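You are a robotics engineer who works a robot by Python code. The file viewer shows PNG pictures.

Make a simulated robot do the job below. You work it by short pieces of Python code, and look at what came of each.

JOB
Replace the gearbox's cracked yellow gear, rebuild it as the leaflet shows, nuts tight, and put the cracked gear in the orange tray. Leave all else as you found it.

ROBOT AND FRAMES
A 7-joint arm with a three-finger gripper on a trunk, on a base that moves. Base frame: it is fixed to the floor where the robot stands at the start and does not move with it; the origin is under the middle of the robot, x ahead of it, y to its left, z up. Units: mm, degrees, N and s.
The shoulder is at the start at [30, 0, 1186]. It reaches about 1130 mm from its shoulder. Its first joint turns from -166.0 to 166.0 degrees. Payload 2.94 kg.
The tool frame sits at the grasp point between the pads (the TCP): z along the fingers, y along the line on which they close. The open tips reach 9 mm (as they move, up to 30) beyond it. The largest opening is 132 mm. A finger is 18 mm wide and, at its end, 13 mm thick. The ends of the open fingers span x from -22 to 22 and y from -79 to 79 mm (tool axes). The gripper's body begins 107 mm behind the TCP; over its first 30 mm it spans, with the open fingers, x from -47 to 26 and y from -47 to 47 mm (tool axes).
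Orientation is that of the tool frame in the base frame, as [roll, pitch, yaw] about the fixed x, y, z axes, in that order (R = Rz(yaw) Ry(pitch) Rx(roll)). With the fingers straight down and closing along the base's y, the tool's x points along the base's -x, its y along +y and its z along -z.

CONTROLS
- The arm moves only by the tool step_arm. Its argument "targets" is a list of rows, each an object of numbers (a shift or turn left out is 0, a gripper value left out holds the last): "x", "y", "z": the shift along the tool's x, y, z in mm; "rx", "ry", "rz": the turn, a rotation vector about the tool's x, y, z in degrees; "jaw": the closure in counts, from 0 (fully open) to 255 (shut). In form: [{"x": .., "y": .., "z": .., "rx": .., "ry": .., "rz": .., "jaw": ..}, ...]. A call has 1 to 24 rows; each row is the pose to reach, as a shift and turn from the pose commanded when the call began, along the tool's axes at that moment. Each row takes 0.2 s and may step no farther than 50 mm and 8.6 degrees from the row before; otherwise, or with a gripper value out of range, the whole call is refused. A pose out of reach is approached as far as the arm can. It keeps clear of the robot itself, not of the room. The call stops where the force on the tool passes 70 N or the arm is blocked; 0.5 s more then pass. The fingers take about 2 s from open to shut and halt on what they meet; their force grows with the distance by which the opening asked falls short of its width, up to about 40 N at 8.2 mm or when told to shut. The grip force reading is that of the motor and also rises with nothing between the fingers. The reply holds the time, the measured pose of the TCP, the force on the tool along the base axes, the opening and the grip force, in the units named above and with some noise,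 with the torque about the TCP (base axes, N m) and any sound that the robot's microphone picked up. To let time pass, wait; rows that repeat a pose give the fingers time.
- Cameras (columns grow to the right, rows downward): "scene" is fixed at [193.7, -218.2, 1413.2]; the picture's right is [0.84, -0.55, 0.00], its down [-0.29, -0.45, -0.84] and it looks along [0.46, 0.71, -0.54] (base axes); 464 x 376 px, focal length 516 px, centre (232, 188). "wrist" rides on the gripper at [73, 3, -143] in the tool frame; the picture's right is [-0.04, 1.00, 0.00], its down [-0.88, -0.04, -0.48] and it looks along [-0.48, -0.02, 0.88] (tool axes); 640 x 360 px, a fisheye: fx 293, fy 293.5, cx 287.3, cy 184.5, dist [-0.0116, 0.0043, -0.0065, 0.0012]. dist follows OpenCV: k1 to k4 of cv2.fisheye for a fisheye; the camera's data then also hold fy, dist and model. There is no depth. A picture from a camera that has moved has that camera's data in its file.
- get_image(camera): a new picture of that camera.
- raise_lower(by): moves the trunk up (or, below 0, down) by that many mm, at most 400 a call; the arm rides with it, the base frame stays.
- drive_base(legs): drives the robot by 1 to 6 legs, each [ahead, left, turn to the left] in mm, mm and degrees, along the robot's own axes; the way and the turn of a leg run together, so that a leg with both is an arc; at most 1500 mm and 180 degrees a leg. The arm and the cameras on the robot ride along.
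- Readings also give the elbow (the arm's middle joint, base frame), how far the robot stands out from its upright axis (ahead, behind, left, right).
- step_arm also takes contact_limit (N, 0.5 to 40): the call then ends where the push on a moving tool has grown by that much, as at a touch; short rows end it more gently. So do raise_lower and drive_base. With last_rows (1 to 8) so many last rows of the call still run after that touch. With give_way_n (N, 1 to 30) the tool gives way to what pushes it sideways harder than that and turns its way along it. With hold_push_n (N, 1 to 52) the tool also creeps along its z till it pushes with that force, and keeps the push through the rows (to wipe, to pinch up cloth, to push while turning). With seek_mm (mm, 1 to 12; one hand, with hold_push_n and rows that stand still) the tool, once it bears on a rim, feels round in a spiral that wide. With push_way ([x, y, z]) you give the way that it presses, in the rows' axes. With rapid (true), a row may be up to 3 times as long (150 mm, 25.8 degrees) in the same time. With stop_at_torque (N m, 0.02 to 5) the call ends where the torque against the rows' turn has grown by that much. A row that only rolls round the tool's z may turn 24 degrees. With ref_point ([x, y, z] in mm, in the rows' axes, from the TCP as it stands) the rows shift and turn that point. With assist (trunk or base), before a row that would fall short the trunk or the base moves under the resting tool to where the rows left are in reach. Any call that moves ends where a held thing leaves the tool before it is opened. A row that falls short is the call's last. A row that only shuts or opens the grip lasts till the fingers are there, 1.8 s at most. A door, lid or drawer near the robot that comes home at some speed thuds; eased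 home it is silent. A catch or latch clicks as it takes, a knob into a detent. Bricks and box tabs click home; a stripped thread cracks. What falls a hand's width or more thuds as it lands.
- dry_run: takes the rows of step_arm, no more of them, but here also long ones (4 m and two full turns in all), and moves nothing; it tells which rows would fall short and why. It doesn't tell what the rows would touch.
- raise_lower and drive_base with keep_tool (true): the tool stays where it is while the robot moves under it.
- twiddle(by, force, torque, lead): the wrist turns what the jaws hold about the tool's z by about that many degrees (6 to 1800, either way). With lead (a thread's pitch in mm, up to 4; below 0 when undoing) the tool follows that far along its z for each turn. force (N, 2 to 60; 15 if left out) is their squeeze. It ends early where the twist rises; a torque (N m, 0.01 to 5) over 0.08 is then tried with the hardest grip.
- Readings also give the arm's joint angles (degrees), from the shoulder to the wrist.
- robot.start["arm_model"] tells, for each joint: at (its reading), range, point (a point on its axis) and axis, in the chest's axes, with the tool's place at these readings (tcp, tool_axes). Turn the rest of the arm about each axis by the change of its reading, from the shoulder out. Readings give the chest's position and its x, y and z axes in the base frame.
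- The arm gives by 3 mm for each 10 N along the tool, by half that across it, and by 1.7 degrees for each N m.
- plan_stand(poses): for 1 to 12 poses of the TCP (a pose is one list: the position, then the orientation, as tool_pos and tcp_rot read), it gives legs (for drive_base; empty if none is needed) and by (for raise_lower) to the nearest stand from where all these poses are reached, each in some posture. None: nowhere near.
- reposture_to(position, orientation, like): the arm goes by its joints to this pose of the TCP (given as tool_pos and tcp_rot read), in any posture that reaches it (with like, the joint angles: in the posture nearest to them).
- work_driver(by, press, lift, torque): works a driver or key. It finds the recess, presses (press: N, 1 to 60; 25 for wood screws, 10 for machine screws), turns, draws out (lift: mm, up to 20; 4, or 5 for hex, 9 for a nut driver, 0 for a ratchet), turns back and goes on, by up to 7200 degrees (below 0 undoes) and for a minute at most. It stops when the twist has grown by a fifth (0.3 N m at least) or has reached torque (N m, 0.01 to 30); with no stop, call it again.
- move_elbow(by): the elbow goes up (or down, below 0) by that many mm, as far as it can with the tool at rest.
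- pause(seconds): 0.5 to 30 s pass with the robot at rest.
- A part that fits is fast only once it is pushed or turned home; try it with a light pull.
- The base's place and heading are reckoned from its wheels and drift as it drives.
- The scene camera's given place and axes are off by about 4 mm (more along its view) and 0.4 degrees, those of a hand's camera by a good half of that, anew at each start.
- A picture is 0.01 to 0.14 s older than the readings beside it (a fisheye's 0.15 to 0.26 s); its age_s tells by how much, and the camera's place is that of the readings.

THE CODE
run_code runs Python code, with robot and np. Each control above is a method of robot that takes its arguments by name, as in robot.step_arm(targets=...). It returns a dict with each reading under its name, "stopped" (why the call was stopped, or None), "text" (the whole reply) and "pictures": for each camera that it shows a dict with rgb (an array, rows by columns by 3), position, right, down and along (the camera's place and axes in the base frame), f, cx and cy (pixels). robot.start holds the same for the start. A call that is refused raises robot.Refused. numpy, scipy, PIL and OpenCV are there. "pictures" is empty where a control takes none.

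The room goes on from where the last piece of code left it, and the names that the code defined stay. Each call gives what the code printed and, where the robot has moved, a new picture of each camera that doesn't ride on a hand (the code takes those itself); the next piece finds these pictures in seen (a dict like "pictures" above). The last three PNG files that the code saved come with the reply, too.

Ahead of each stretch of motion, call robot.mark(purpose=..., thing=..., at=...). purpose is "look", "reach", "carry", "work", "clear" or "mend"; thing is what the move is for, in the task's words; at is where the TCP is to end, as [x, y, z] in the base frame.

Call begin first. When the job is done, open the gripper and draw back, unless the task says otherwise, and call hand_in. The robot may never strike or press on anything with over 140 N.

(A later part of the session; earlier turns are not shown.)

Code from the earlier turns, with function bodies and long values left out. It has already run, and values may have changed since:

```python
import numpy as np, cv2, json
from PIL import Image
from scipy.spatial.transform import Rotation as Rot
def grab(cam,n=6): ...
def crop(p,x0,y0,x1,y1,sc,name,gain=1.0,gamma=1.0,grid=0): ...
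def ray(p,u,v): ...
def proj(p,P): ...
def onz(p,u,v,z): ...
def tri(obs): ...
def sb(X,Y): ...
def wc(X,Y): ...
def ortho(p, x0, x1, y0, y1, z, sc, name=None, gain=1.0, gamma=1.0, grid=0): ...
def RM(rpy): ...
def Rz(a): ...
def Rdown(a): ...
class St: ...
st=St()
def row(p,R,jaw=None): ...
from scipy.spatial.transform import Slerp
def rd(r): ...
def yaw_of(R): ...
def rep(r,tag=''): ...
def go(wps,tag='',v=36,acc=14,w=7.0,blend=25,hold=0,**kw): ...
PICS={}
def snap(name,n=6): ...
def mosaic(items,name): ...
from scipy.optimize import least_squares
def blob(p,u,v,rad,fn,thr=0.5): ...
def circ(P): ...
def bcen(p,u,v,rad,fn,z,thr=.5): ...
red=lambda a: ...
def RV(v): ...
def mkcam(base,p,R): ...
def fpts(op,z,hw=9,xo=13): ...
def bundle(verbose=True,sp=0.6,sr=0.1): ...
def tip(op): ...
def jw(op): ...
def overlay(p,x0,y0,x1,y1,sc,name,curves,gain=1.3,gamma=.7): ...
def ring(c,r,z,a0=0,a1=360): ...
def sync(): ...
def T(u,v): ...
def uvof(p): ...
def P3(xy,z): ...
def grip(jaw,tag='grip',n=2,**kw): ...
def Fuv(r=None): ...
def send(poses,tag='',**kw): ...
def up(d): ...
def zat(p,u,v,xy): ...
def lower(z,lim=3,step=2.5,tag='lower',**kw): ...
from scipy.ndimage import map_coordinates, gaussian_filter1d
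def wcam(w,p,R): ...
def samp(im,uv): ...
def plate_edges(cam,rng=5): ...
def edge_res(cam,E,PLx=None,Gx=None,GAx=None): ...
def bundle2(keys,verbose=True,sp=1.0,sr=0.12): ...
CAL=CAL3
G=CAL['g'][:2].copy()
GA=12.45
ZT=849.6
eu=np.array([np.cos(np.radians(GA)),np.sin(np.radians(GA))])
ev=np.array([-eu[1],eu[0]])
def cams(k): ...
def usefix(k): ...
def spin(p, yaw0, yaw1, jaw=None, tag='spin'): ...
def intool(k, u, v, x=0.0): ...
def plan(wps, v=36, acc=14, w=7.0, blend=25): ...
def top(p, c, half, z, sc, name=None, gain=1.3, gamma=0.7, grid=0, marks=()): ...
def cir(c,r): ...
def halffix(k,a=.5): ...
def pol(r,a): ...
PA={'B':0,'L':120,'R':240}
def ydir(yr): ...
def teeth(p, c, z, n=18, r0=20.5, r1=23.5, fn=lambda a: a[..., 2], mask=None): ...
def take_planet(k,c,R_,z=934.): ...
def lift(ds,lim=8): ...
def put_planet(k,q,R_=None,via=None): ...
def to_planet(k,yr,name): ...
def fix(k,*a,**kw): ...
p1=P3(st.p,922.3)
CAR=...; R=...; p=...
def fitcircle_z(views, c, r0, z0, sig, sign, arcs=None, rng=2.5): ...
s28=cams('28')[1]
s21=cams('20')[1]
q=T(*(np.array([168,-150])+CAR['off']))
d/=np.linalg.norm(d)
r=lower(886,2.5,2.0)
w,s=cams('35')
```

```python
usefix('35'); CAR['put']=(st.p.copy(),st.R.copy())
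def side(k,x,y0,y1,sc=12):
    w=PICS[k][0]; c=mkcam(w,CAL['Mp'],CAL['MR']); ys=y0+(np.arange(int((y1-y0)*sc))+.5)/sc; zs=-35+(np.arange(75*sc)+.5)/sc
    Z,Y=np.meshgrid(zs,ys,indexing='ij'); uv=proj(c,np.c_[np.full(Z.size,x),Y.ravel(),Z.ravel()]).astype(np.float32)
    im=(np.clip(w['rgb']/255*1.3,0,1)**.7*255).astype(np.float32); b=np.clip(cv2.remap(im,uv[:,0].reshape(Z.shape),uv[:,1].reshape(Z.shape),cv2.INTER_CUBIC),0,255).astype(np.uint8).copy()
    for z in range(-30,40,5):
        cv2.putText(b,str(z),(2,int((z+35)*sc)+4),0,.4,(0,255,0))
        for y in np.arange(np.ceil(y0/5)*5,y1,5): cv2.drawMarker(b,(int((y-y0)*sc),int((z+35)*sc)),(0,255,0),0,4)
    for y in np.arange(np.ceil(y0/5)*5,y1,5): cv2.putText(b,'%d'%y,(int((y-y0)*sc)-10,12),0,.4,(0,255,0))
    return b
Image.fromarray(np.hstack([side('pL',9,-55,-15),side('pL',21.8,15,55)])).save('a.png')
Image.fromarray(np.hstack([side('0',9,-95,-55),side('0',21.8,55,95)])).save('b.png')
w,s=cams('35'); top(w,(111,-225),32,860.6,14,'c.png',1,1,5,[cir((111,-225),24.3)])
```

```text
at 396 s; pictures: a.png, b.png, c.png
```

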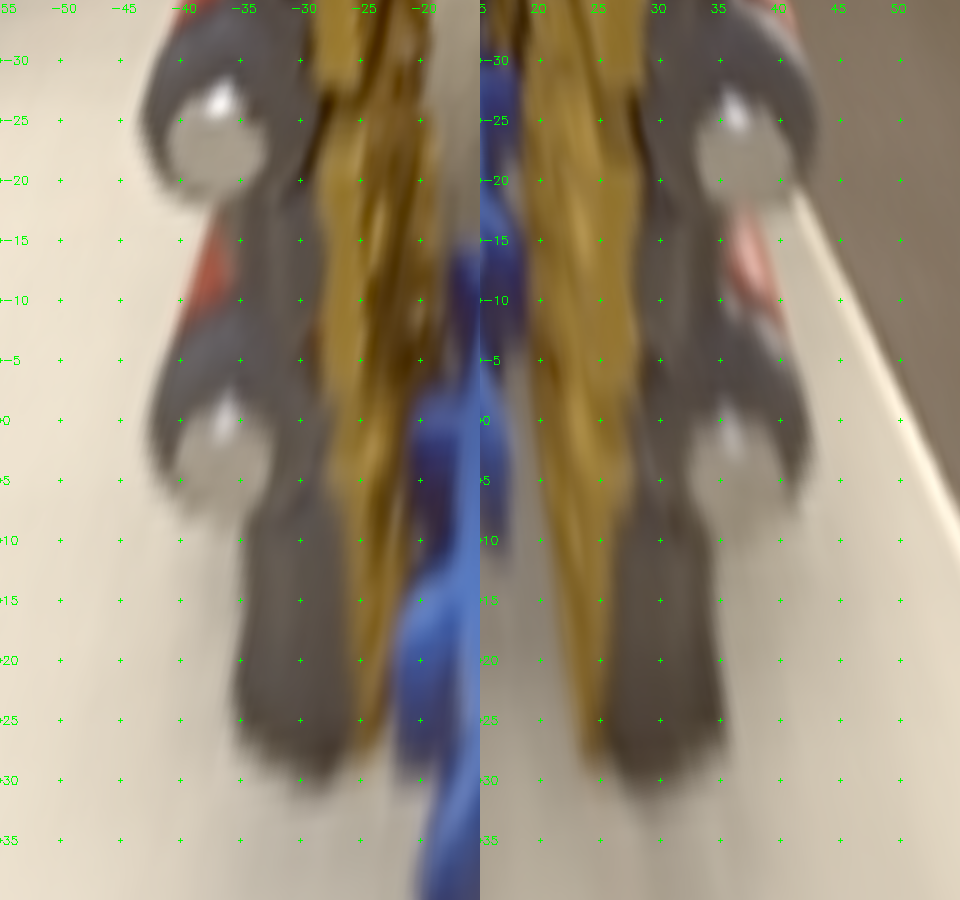

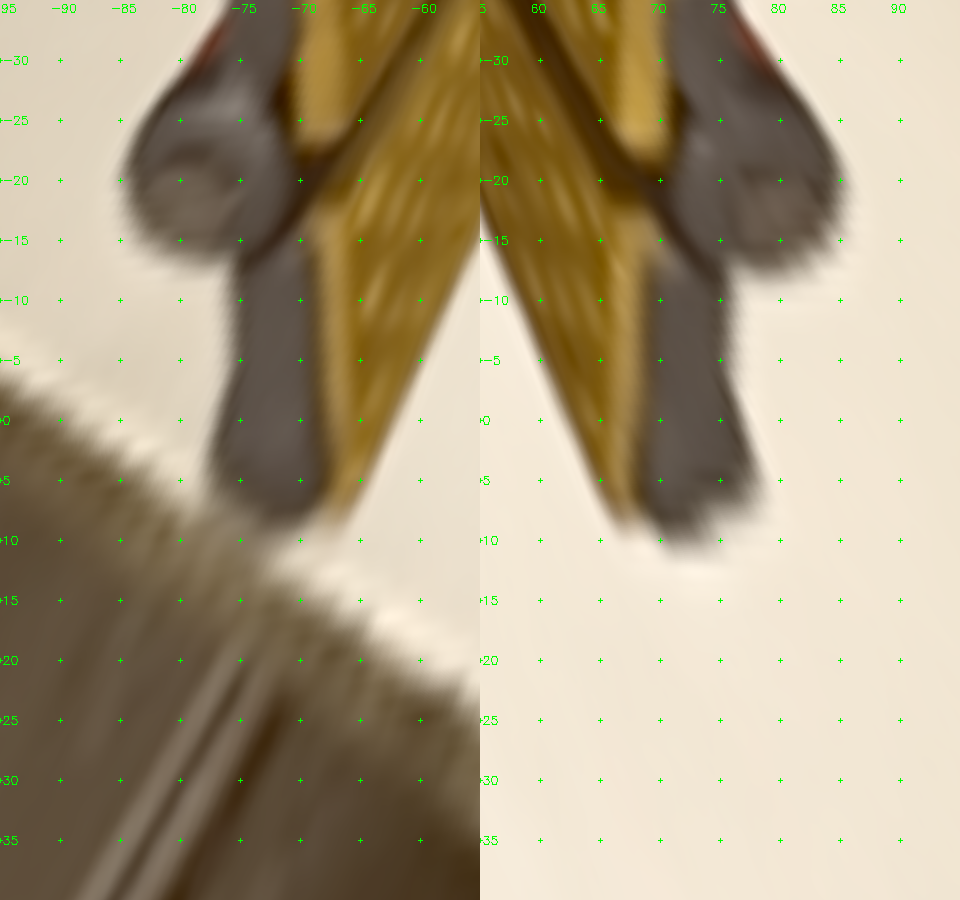

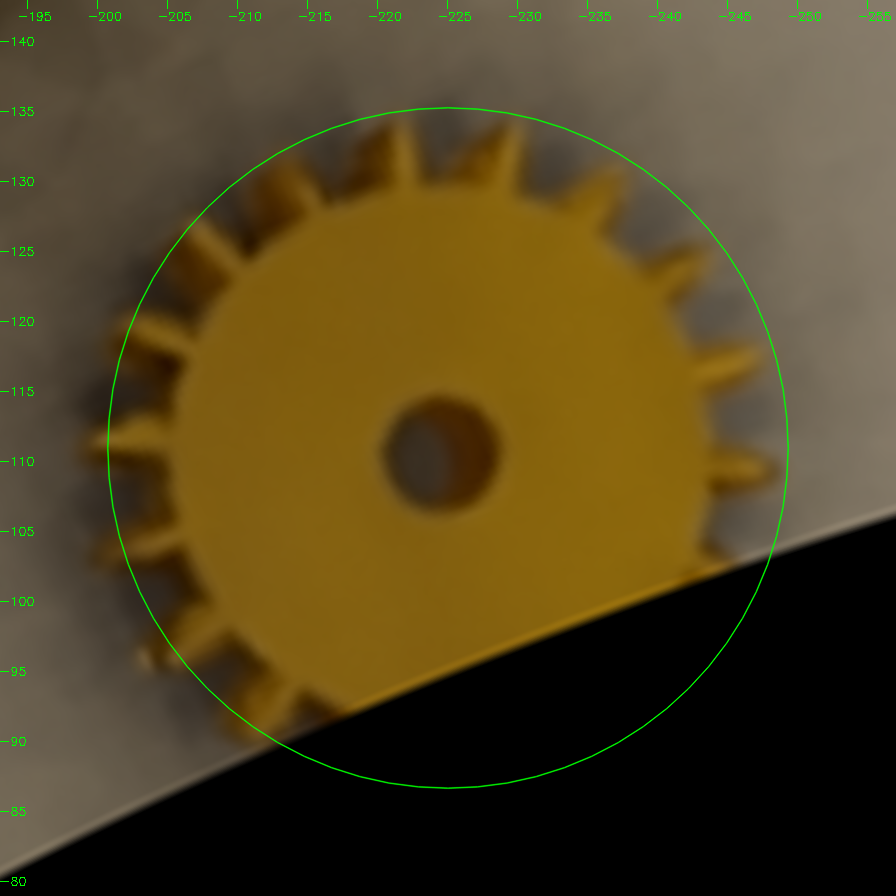

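```python
def finger_pts(op):
    zt=tip(op); pts=[]
    for sgn,xs in ((-1,[(-9,9)]),(1,[(-22,-4),(4,22)])):
        for x0,x1 in xs:
            for x in np.linspace(x0,x1,19):
                for yy in np.linspace(0,12.5,11):
                    pts.append((x,sgn*(op/2+yy),zt-(0 if yy<8 else (yy-8)*.4)))
            for x in (x0,x1):
                for zz in np.arange(0,80,1.):
                    th=12.5 if zz<19 else 19.5
                    for yy in np.linspace(0,th,8): pts.append((x+(np.sign(x-(x0+x1)/2)*.7 if zz>=19 else 0),sgn*(op/2+yy),zt-max(zz,(yy-8)*.4)))
    return np.array(pts)
ZY=890.5
def tilt_pose(th,d,s0,ang=120.,phi=0.,op=48.5,cen=None):
    er=np.r_[pol(1,GA+ang+phi),0]; t=np.radians(th); zt=np.sin(t)*er+[0,0,-np.cos(t)]; xt=np.cos(t)*er+[0,0,np.sin(t)]; R=np.c_[xt,np.cross(zt,xt),zt]
    cen=T(*pol(37.5,ang)) if cen is None else cen
    C=P3(cen,ZY-d)-4.25*er
    return C-R@[s0,0,tip(op)],R
def clear(p,R,op,ang=120.):
    P=finger_pts(op)@R.T+p; Q=np.c_[(P[:,:2]-G)@eu,(P[:,:2]-G)@ev]; z=P[:,2]; rho=np.hypot(*Q.T)
    def box(dr,dz): return np.where((dr>0)|(dz>0),np.hypot(np.maximum(dr,0),np.maximum(dz,0)),np.maximum(dr,dz))
    o={'ring':box(np.maximum(57.9-rho,rho-73.5),z-892.2).min()}
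    o['nb']=min(box(np.hypot(*(Q-pol(37.5,ang+a)).T)-24.7,z-ZY).min() for a in (120,240))
    o['pin']=box(rho-3.8,z-911).min(); o['stud']=min(box(np.hypot(*(Q-pol(83,a)).T)-9.5,z-928).min() for a in (0,120,240)); o['low']=z.min()
    return {k:round(float(v),1) for k,v in o.items()}
for th in (35,40,45,50):
    for d in (4,5,6,7):
        for s0 in (-7,-8.5):
            p,R=tilt_pose(th,d,s0); print(th,d,s0,clear(p,R,54),'shut',clear(p,R,48.5)['ring'])
p,R=tilt_pose(42,6,-8)
print(robot.dry_run(targets=[row(up(80),st.R),row(p+[0,0,60],R),row(p,R)])['text'])
```

```text
35 4 -7 {'ring': 2.4, 'nb': 4.4, 'pin': 23.2, 'stud': 24.6, 'low': 878.2} shut 3.4
35 4 -8.5 {'ring': 2.4, 'nb': 5.9, 'pin': 23.2, 'stud': 25.7, 'low': 879.1} shut 3.3
35 5 -7 {'ring': 1.7, 'nb': 3.8, 'pin': 23.2, 'stud': 24.2, 'low': 877.2} shut 2.6
35 5 -8.5 {'ring': 1.7, 'nb': 5.3, 'pin': 23.2, 'stud': 25.3, 'low': 878.1} shut 2.6
35 6 -7 {'ring': 1.0, 'nb': 3.2, 'pin': 23.2, 'stud': 23.9, 'low': 876.2} shut 1.9
35 6 -8.5 {'ring': 0.9, 'nb': 4.7, 'pin': 23.2, 'stud': 24.9, 'low': 877.1} shut 1.9
35 7 -7 {'ring': 0.4, 'nb': 2.6, 'pin': 23.2, 'stud': 23.5, 'low': 875.2} shut 1.1
35 7 -8.5 {'ring': 0.3, 'nb': 4.1, 'pin': 23.2, 'stud': 24.5, 'low': 876.1} shut 1.2
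40 4 -7 {'ring': 3.1, 'nb': 2.7, 'pin': 23.2, 'stud': 20.5, 'low': 877.1} shut 4.2
40 4 -8.5 {'ring': 3.1, 'nb': 4.1, 'pin': 23.2, 'stud': 21.4, 'low': 878.1} shut 4.2
40 5 -7 {'ring': 2.5, 'nb': 2.0, 'pin': 23.2, 'stud': 20.1, 'low': 876.1} shut 3.6
40 5 -8.5 {'ring': 2.4, 'nb': 3.5, 'pin': 23.2, 'stud': 21.0, 'low': 877.1} shut 3.6
40 6 -7 {'ring': 1.8, 'nb': 1.4, 'pin': 23.2, 'stud': 19.8, 'low': 875.1} shut 2.9
40 6 -8.5 {'ring': 1.8, 'nb': 2.9, 'pin': 23.2, 'stud': 20.6, 'low': 876.1} shut 2.9
40 7 -7 {'ring': 1.1, 'nb': 0.8, 'pin': 23.2, 'stud': 19.5, 'low': 874.1} shut 2.2
40 7 -8.5 {'ring': 1.2, 'nb': 2.3, 'pin': 23.2, 'stud': 20.3, 'low': 875.1} shut 2.2
45 4 -7 {'ring': 3.7, 'nb': 0.8, 'pin': 23.2, 'stud': 17.3, 'low': 876.2} shut 5.0
45 4 -8.5 {'ring': 3.8, 'nb': 2.3, 'pin': 23.2, 'stud': 17.9, 'low': 877.2} shut 5.0
45 5 -7 {'ring': 3.2, 'nb': 0.4, 'pin': 23.2, 'stud': 17.2, 'low': 875.2} shut 4.4
45 5 -8.5 {'ring': 3.2, 'nb': 1.6, 'pin': 23.2, 'stud': 17.7, 'low': 876.2} shut 4.4
45 6 -7 {'ring': 2.6, 'nb': -0.3, 'pin': 23.2, 'stud': 17.0, 'low': 874.2} shut 3.8
45 6 -8.5 {'ring': 2.6, 'nb': 0.9, 'pin': 23.2, 'stud': 17.5, 'low': 875.2} shut 3.8
45 7 -7 {'ring': 2.0, 'nb': -0.9, 'pin': 23.2, 'stud': 17.0, 'low': 873.2} shut 3.2
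45 7 -8.5 {'ring': 2.0, 'nb': 0.2, 'pin': 23.2, 'stud': 17.4, 'low': 874.2} shut 3.2
50 4 -7 {'ring': 4.4, 'nb': -0.7, 'pin': 23.2, 'stud': 16.2, 'low': 875.2} shut 5.7
50 4 -8.5 {'ring': 4.3, 'nb': 0.3, 'pin': 23.2, 'stud': 16.3, 'low': 876.4} shut 5.7
50 5 -7 {'ring': 3.9, 'nb': -1.4, 'pin': 23.2, 'stud': 16.2, 'low': 874.2} shut 5.2
50 5 -8.5 {'ring': 3.8, 'nb': -0.2, 'pin': 23.2, 'stud': 16.3, 'low': 875.4} shut 5.2
50 6 -7 {'ring': 3.4, 'nb': -1.7, 'pin': 23.2, 'stud': 16.2, 'low': 873.2} shut 4.7
50 6 -8.5 {'ring': 3.3, 'nb': -0.6, 'pin': 23.2, 'stud': 16.3, 'low': 874.4} shut 4.7
50 7 -7 {'ring': 2.9, 'nb': -2.2, 'pin': 23.2, 'stud': 16.2, 'low': 872.2} shut 4.2
50 7 -8.5 {'ring': 2.8, 'nb': -1.3, 'pin': 23.2, 'stud': 16.3, 'low': 873.4} shut 4.2
every row is in reach
at 396 s; pictures: scene
```

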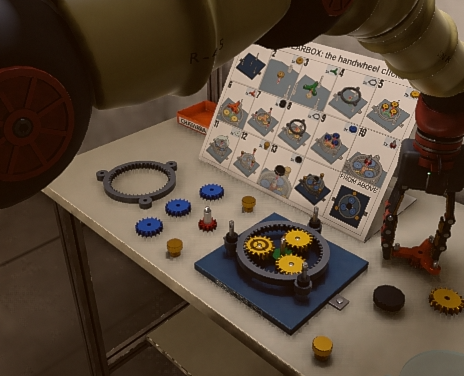

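```python
pT,RT=tilt_pose(38,6,-8); print(clear(pT,RT,54),clear(pT+[0,0,30],RT,54))
def mixR(A,B,t): return Slerp([0,1],Rot.from_matrix(np.array([A,B])))(t).as_matrix()
robot.mark(purpose='clear',thing='orange carrier',at=list(up(35)))
grip(jw(73),'open',n=1)
robot.mark(purpose='reach',thing='cracked yellow gear',at=list(pT))
R1=st.R.copy()
go([(up(35),R1,None),(P3(T(125,-120),990),mixR(R1,RT,.15),jw(54)),(pT+[8,-12,72],mixR(R1,RT,.95),None),(pT+[0,0,30],RT,None)],'to cracked',blend=25,w=7,hold=2)
print(st.last['joint angles'])
w,s=snap('36'); p,R=fix('36'); w,s=cams('36'); print(p-st.p,Rot.from_matrix(R@st.R.T).as_rotvec(degrees=True))
crop(w,0,0,640,360,2,'a.png',1.3,.7)
top(w,(0,0),75,890.5,8,'b.png',1.9,.6,10,[cir(pol(37.5,a),19.2) for a in PA.values()]+[cir((0,0),73.5)])
```

```text
{'ring': 1.5, 'nb': 3.1, 'pin': 23.2, 'stud': 21.9, 'low': 876.2} {'ring': 20.3, 'nb': 22.4, 'pin': 26.7, 'stud': 28.7, 'low': 906.2}
open t 396.8 pos [796.6 168.8 892.6] cmd [796.8  169.81 892.25] yaw 43.3 rerr [-0.06  0.08  0.07] F [0.5, 0.7, 0.2] T [0.0, 0.0, 0.0] open 72.7 ff 0.0 stop: None
   > mean force: [0.32, 0.23, 0.19]
   > joints allow a turn about the tool's z of: [200.0, -140.0]
to cracked t 400.8 pos [595.9 284.5 943.1] cmd [595.76 285.11 942.73] yaw -47.7 rerr [ 0.13  0.01 -0.21] F [-0.3, -0.8, -0.1] T [0.02, 0.02, 0.02] open 54.0 ff 0.1 stop: None
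   > mean force: [-0.08, -0.17, -0.23]
   > joints allow a turn about the tool's z of: [130.0, -220.0]
[-13.4, 40.4, 23.9, 69.8, 35.0, 70.2, 41.6]
fix 36 n 128 [np.int64(15), np.int64(63), np.int64(39), np.int64(11)] rms 0.08 p [596.63 283.8  942.96] d [ 0.73 -0.7  -0.14  0.08  0.02  0.01] sd [0.26 0.31 0.16]
[ 0.86 -1.31  0.22] [ 0.21  0.03 -0.2 ]
at 401 s; pictures: scene, a.png, b.png
```

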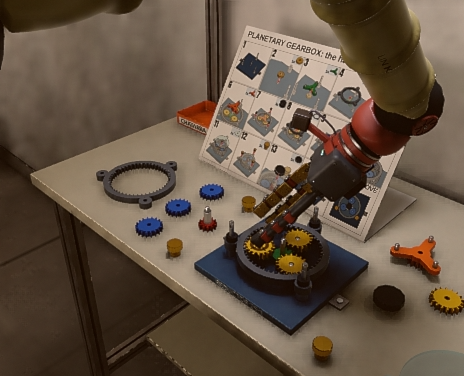

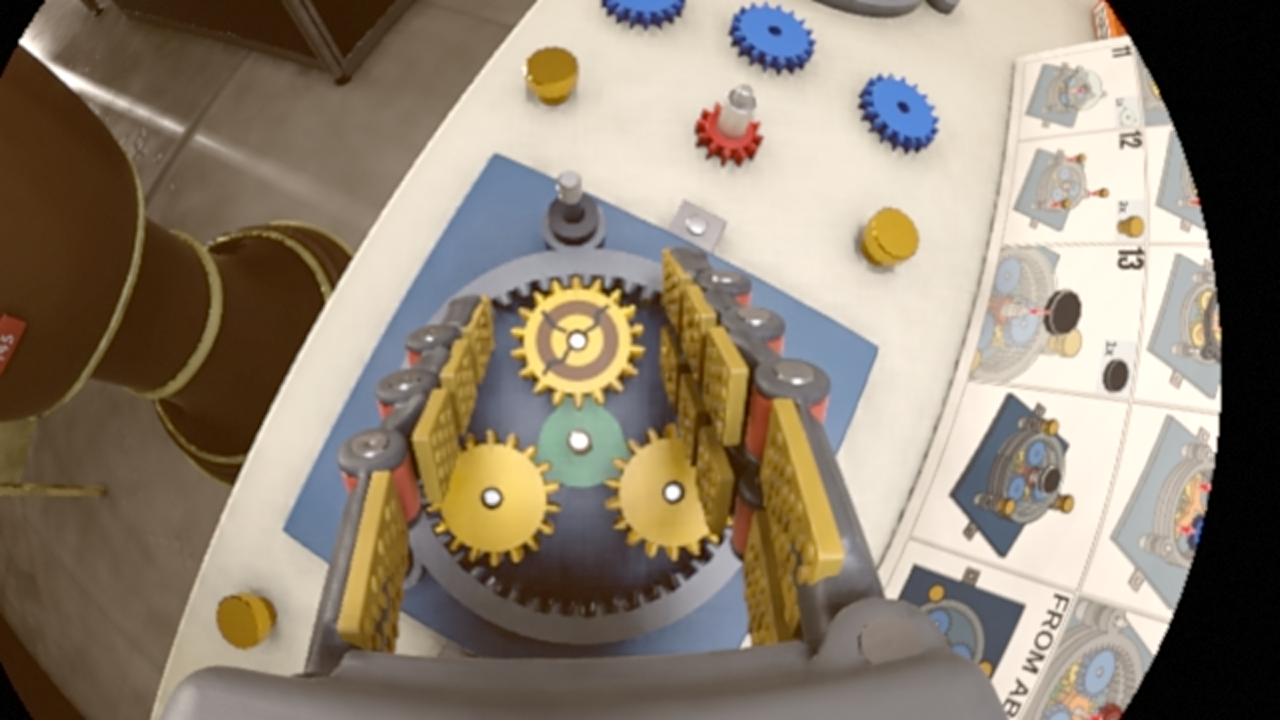

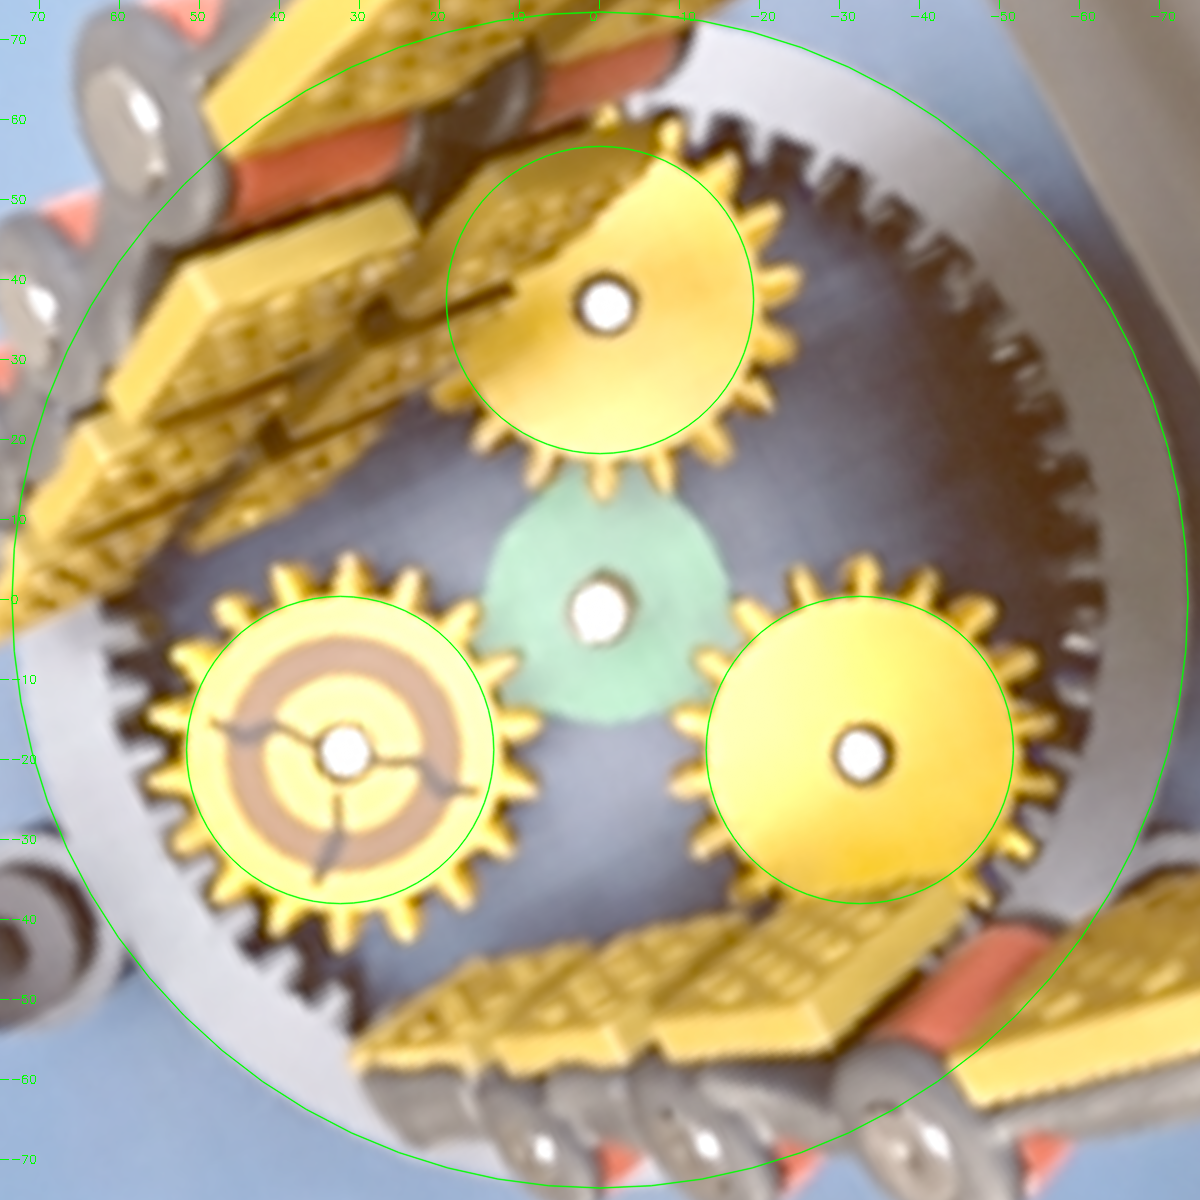

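```python
yel=lambda a:a[...,0]-a[...,2]
w,s=cams('36')
def hole(p,c,z,fn,rad=9,thr=.5):
    uv=proj(p,P3(T(*c),z))[0]; uv2,cc_,rr,e=bcen(p,*uv,rad,fn,z,thr); return uvof(cc_),rr,e
YP={}
for k,a in PA.items():
    c_,rr,e=hole(w,pol(37.5,a)-.5,889.6,lambda a:a[...,2],7); YP[k]=c_; print(k,c_,round(rr,2),teeth(w,c_,ZY,fn=yel))
ph=teeth(w,YP['L'],ZY,fn=yel)[0]
pT,RT=tilt_pose(38,6,-8,phi=ph,cen=T(*YP['L'])); print(pT,clear(pT,RT,54))
halffix('36',.75)
p0=st.p.copy()
r=send([(pT+[0,0,d],RT,None) for d in (26,21,16,12,8,5,3,1.5,.5,0,0)],'down',contact_limit=3)
r=robot.pause(seconds=.5); rd(r)
w,s=snap('37'); p,R=fix('37'); w,s=cams('37'); print(p-pT,Rot.from_matrix(R@RT.T).as_rotvec(degrees=True),clear(p,R,54),Fuv())
print(hole(w,YP['L'],889.6,lambda a:a[...,2],7))
crop(w,200,90,390,300,5,'a.png',1.5,.7,10)
crop(s,215,185,340,300,10,'c.png',2,.6,10)
```

```text
B [36.79 -0.89] 2.37 (np.float64(-1.6650624605352893), np.float64(11.199125212103008))
L [-19.09  31.93] 2.51 (np.float64(-1.0421545036067448), np.float64(20.64896429816797))
R [-19.47 -32.63] 2.41 (np.float64(-0.7212565298202044), np.float64(14.36056491873886))
[595.33 284.31 912.73] {'ring': 1.0, 'nb': 2.5, 'pin': 22.0, 'stud': 22.8, 'low': 876.2}
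down t 403.3 pos [595.3 285.1 911.3] cmd [595.33 284.31 912.73] yaw -48.7 rerr [-0.18  0.05  0.02] F [-1.1, 0.1, -0.3] T [0.01, -0.02, 0.01] open 54.0 ff 0.0 stop: None
   > joints allow a turn about the tool's z of: [130.0, -210.0]
fix 37 n 135 [np.int64(21), np.int64(63), np.int64(42), np.int64(9)] rms 0.08 p [595.78 284.46 912.23] d [ 0.38 -0.64  1.03  0.12  0.05 -0.19] sd [0.2  0.25 0.12]
[ 0.44  0.16 -0.5 ] [-0.    0.04 -0.13] {'ring': 1.0, 'nb': 1.9, 'pin': 22.3, 'stud': 22.2, 'low': 875.6} [ 0.38 -0.32 -0.14]
(array([-19.  ,  31.98]), np.float64(2.662135268383001), np.float64(0.11446581834033992))
at 404 s; pictures: scene, a.png, c.png
```

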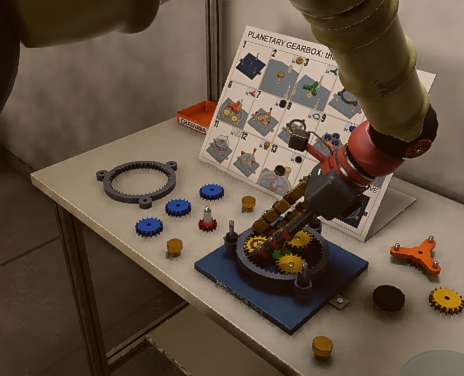

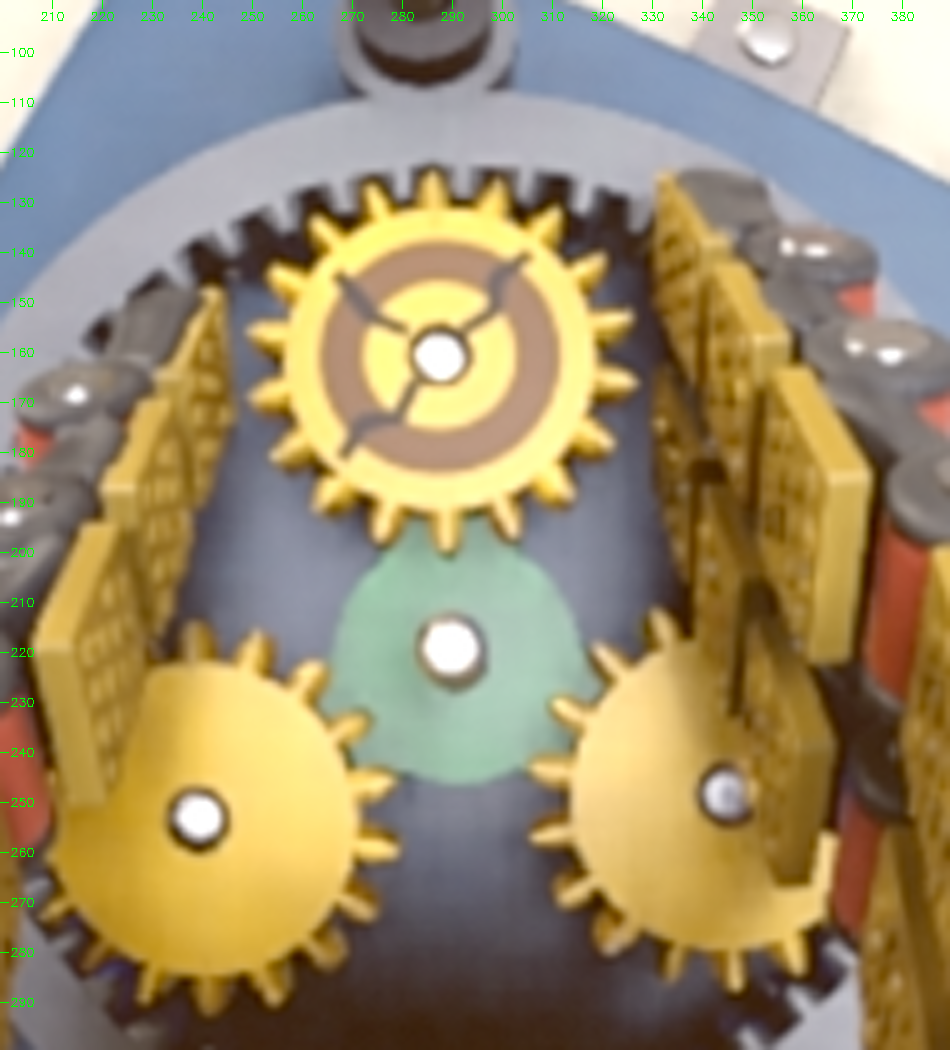

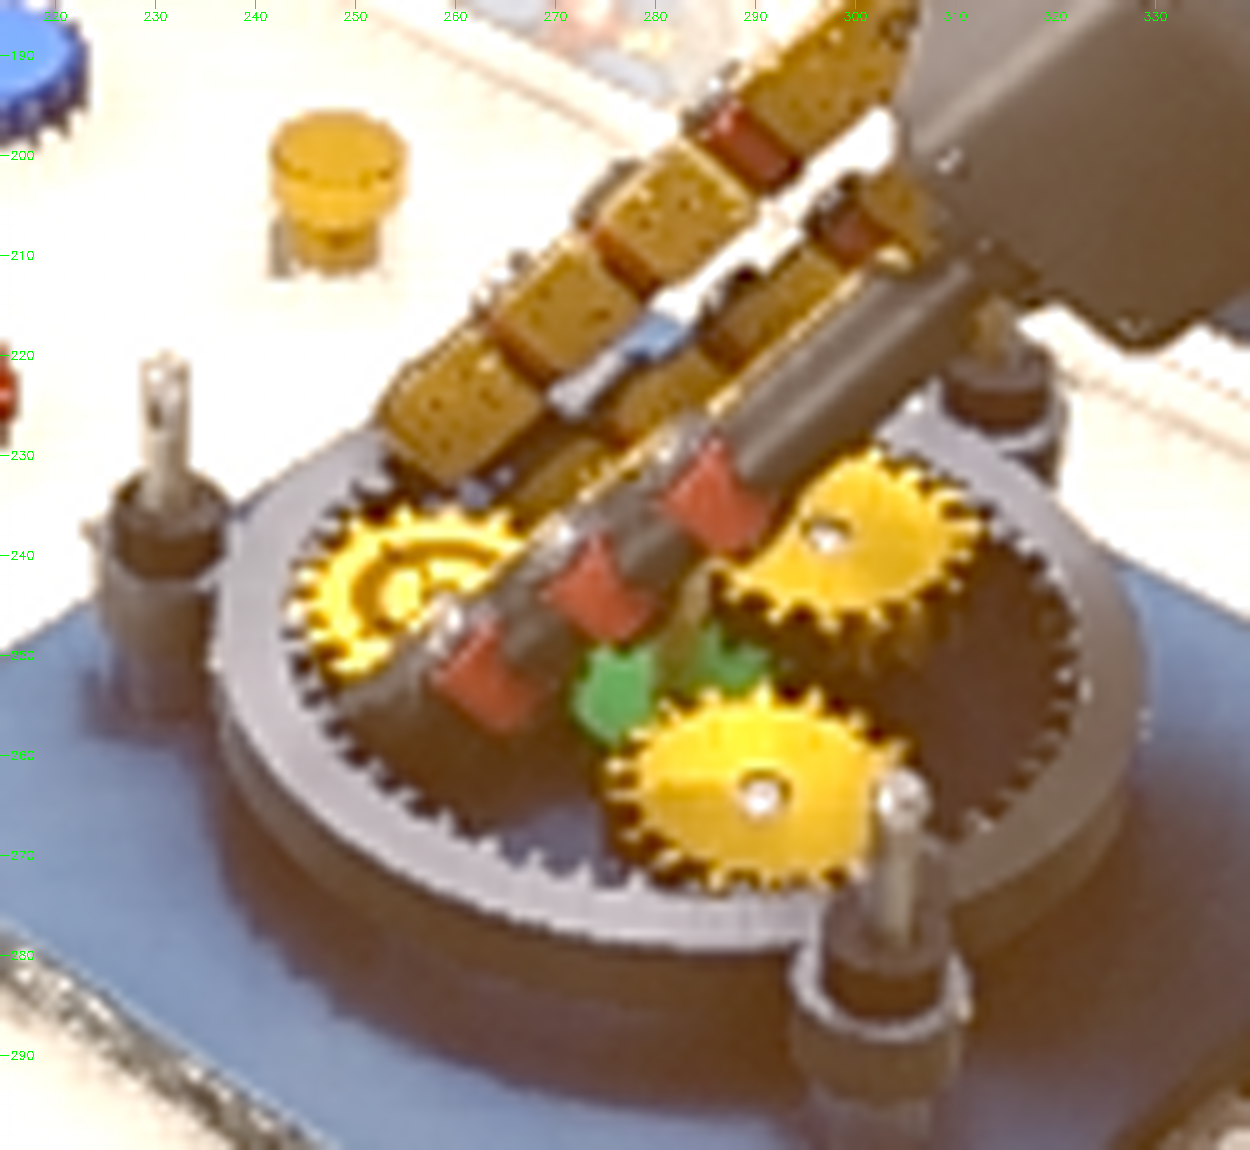

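```python
r=grip(jw(43.5),n=3); print(Fuv())
w,s=snap('38'); p,R=fix('38'); w,s=cams('38')
crop(w,200,90,390,300,4,'a.png',1.5,.7,10)
if 45.5<r['opening']<51 and np.abs(Fuv()).max()<6:
    robot.mark(purpose='carry',thing='cracked yellow gear',at=[*T(130,-315),886])
    r=lift((1.5,3.5,6,9,13,18,22,24,24.5),6)
    w,s=snap('39'); p,R=fix('39'); w,s=cams('39')
    crop(w,200,90,390,300,4,'b.png',1.5,.7,10)
    crop(s,215,185,340,300,10,'c.png',2,.6,10)
```

```text
grip t 405.1 pos [595.  285.1 911.4] cmd [595.33 284.31 912.73] yaw -48.8 rerr [-0.13  0.3   0.04] F [-0.3, -0.2, -0.2] T [0.01, 0.0, -0.03] open 48.3 ff 15.9 stop: None
   > mean force: [-0.08, 0.12, 0.27]
   > joints allow a turn about the tool's z of: [130.0, -210.0]
[-0.05  0.13  0.27]
fix 38 n 137 [np.int64(23), np.int64(63), np.int64(42), np.int64(9)] rms 0.08 p [595.53 284.37 912.31] d [ 0.53 -0.73  0.91  0.06 -0.02 -0.15] sd [0.19 0.22 0.12]
lift t 407.3 pos [595.2 285.7 937.4] cmd [595.33 284.31 937.23] yaw -48.8 rerr [-0.23  0.11 -0.02] F [0.0, 0.4, 1.4] T [-0.02, -0.03, 0.02] open 48.3 ff 16.0 stop: None
   > joints allow a turn about the tool's z of: [130.0, -220.0]
fix 39 n 136 [np.int64(19), np.int64(63), np.int64(42), np.int64(12)] rms 0.09 p [595.39 285.05 936.83] d [ 0.19 -0.65 -0.57  0.13  0.02 -0.11] sd [0.25 0.31 0.14]
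at 407 s; pictures: scene, a.png, b.png, c.png
```

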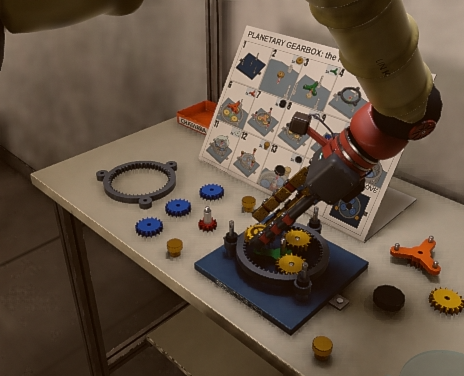

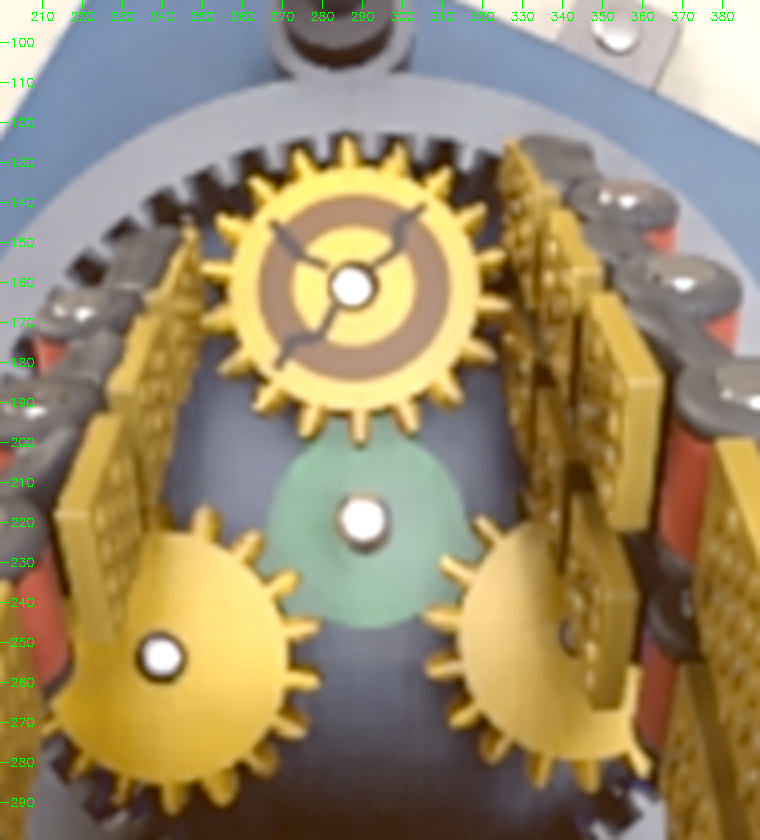

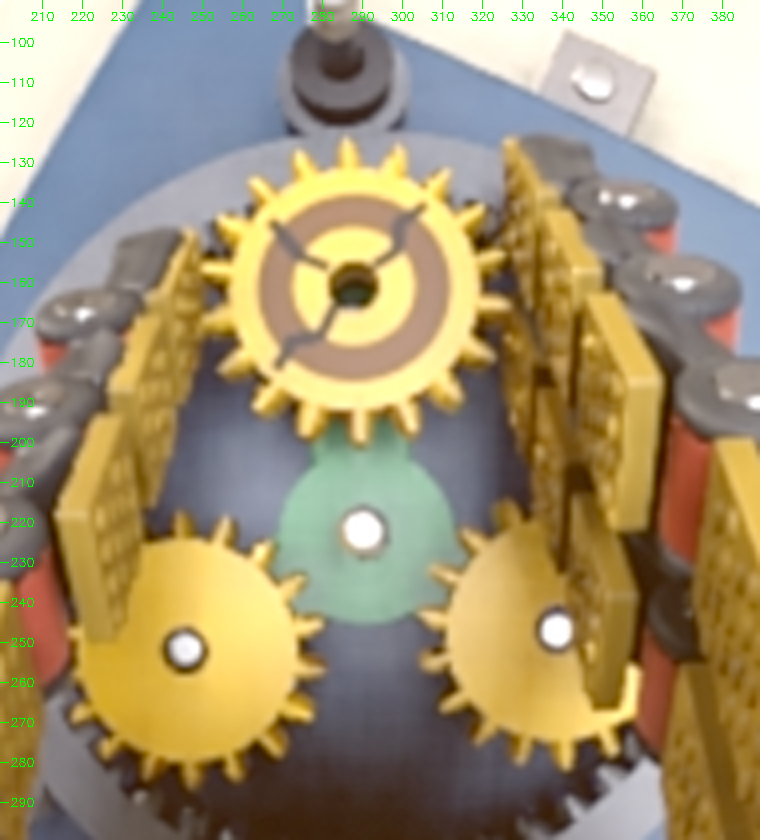

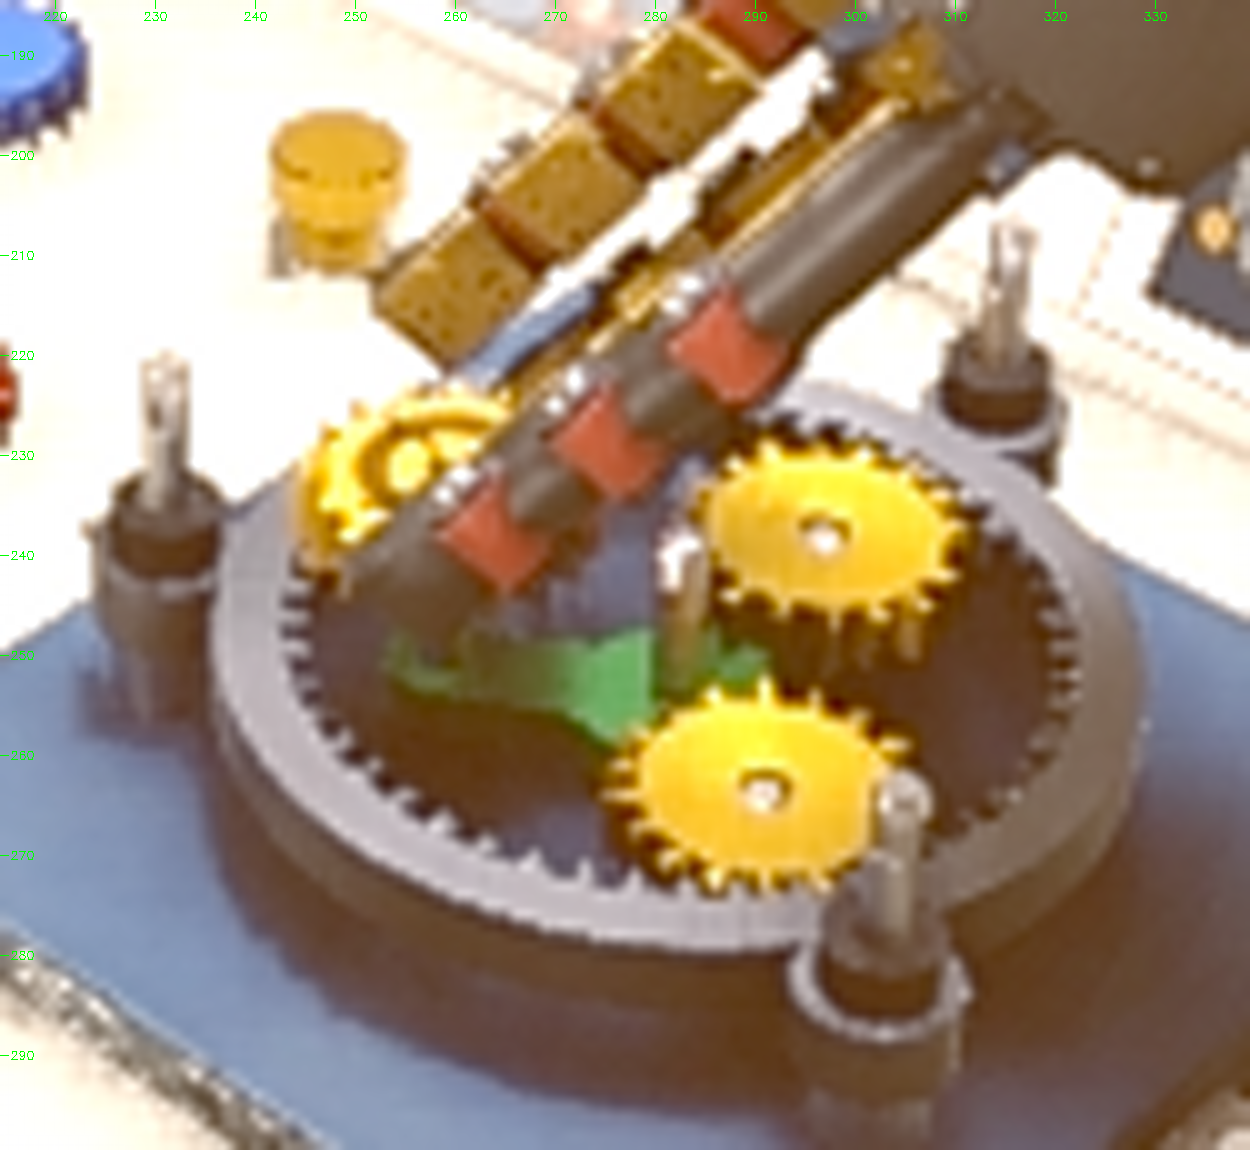

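```python
usefix('39')
gL=PICS['38'][0]['fR'].T@(P3(T(*YP['L']),ZY)-PICS['38'][0]['fp']); print('gear top centre in tool',gL)
_,RP=tilt_pose(31,6,-8,ang=60.)
pP=P3(T(135,-315),ZT+14.5)-RP@gL
Pf=finger_pts(48.3)@RP.T+pP; print('finger low',Pf[:,2].min(),pP)
print(robot.dry_run(targets=[row(up(60),st.R),row(pP+[0,0,60],RP),row(pP,RP)])['text'])
robot.mark(purpose='carry',thing='cracked yellow gear',at=list(pP))
R1=st.R.copy()
go([(up(55),R1),(P3(T(90,-260),985),mixR(R1,RP,.9)),(pP+[0,0,45],RP),(pP+[0,0,8],RP)],'carry',blend=28,v=32,acc=10,w=6)
r=lower(pP[2]-5,2.0,1.5)
w,s=snap('40'); fix('40'); w,s=cams('40'); print(st.last['joint angles'])
crop(w,0,0,640,360,2,'a.png',1.1,.85)
crop(s,215,195,340,310,9,'c.png',2,.6,10)
```

```text
gear top centre in tool [-0.7  -0.12 27.19]
finger low 851.0671279133331 [805.98 -21.95 887.76]
every row is in reach
carry t 412.0 pos [806.9 -20.7 898. ] cmd [805.98 -21.95 895.76] yaw -107.1 rerr [-0.2  -0.3   0.24] F [-0.6, 0.4, -0.1] T [-0.02, -0.04, -0.03] open 48.3 ff 14.8 stop: None
   > joints allow a turn about the tool's z of: [100.0, -250.0]
lower t 414.4 pos [807.6 -21.2 886.4] cmd [805.98 -21.95 886.4 ] yaw -107.1 rerr [-0.2  -0.3   0.24] F [0.0, 0.4, -0.1] T [-0.04, 0.01, -0.04] open 48.3 ff 15.2 stop: stopped in row 9: the force on the tool changed by as much as was asked; the commanded pose now lies on the row's line, as far along as the tool got
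   > joints allow a turn about the tool's z of: [100.0, -250.0]
   > stopped in row 9: the force on the tool changed by as much as was asked; the commanded pose now lies on the row's line, as far along as the tool got
fix 40 plate not in view [806.79 -21.57 886.4 ]
[11.8, 51.6, 20.0, 58.4, 39.7, 53.4, 70.0]
at 414 s; pictures: scene, a.png, c.png
```

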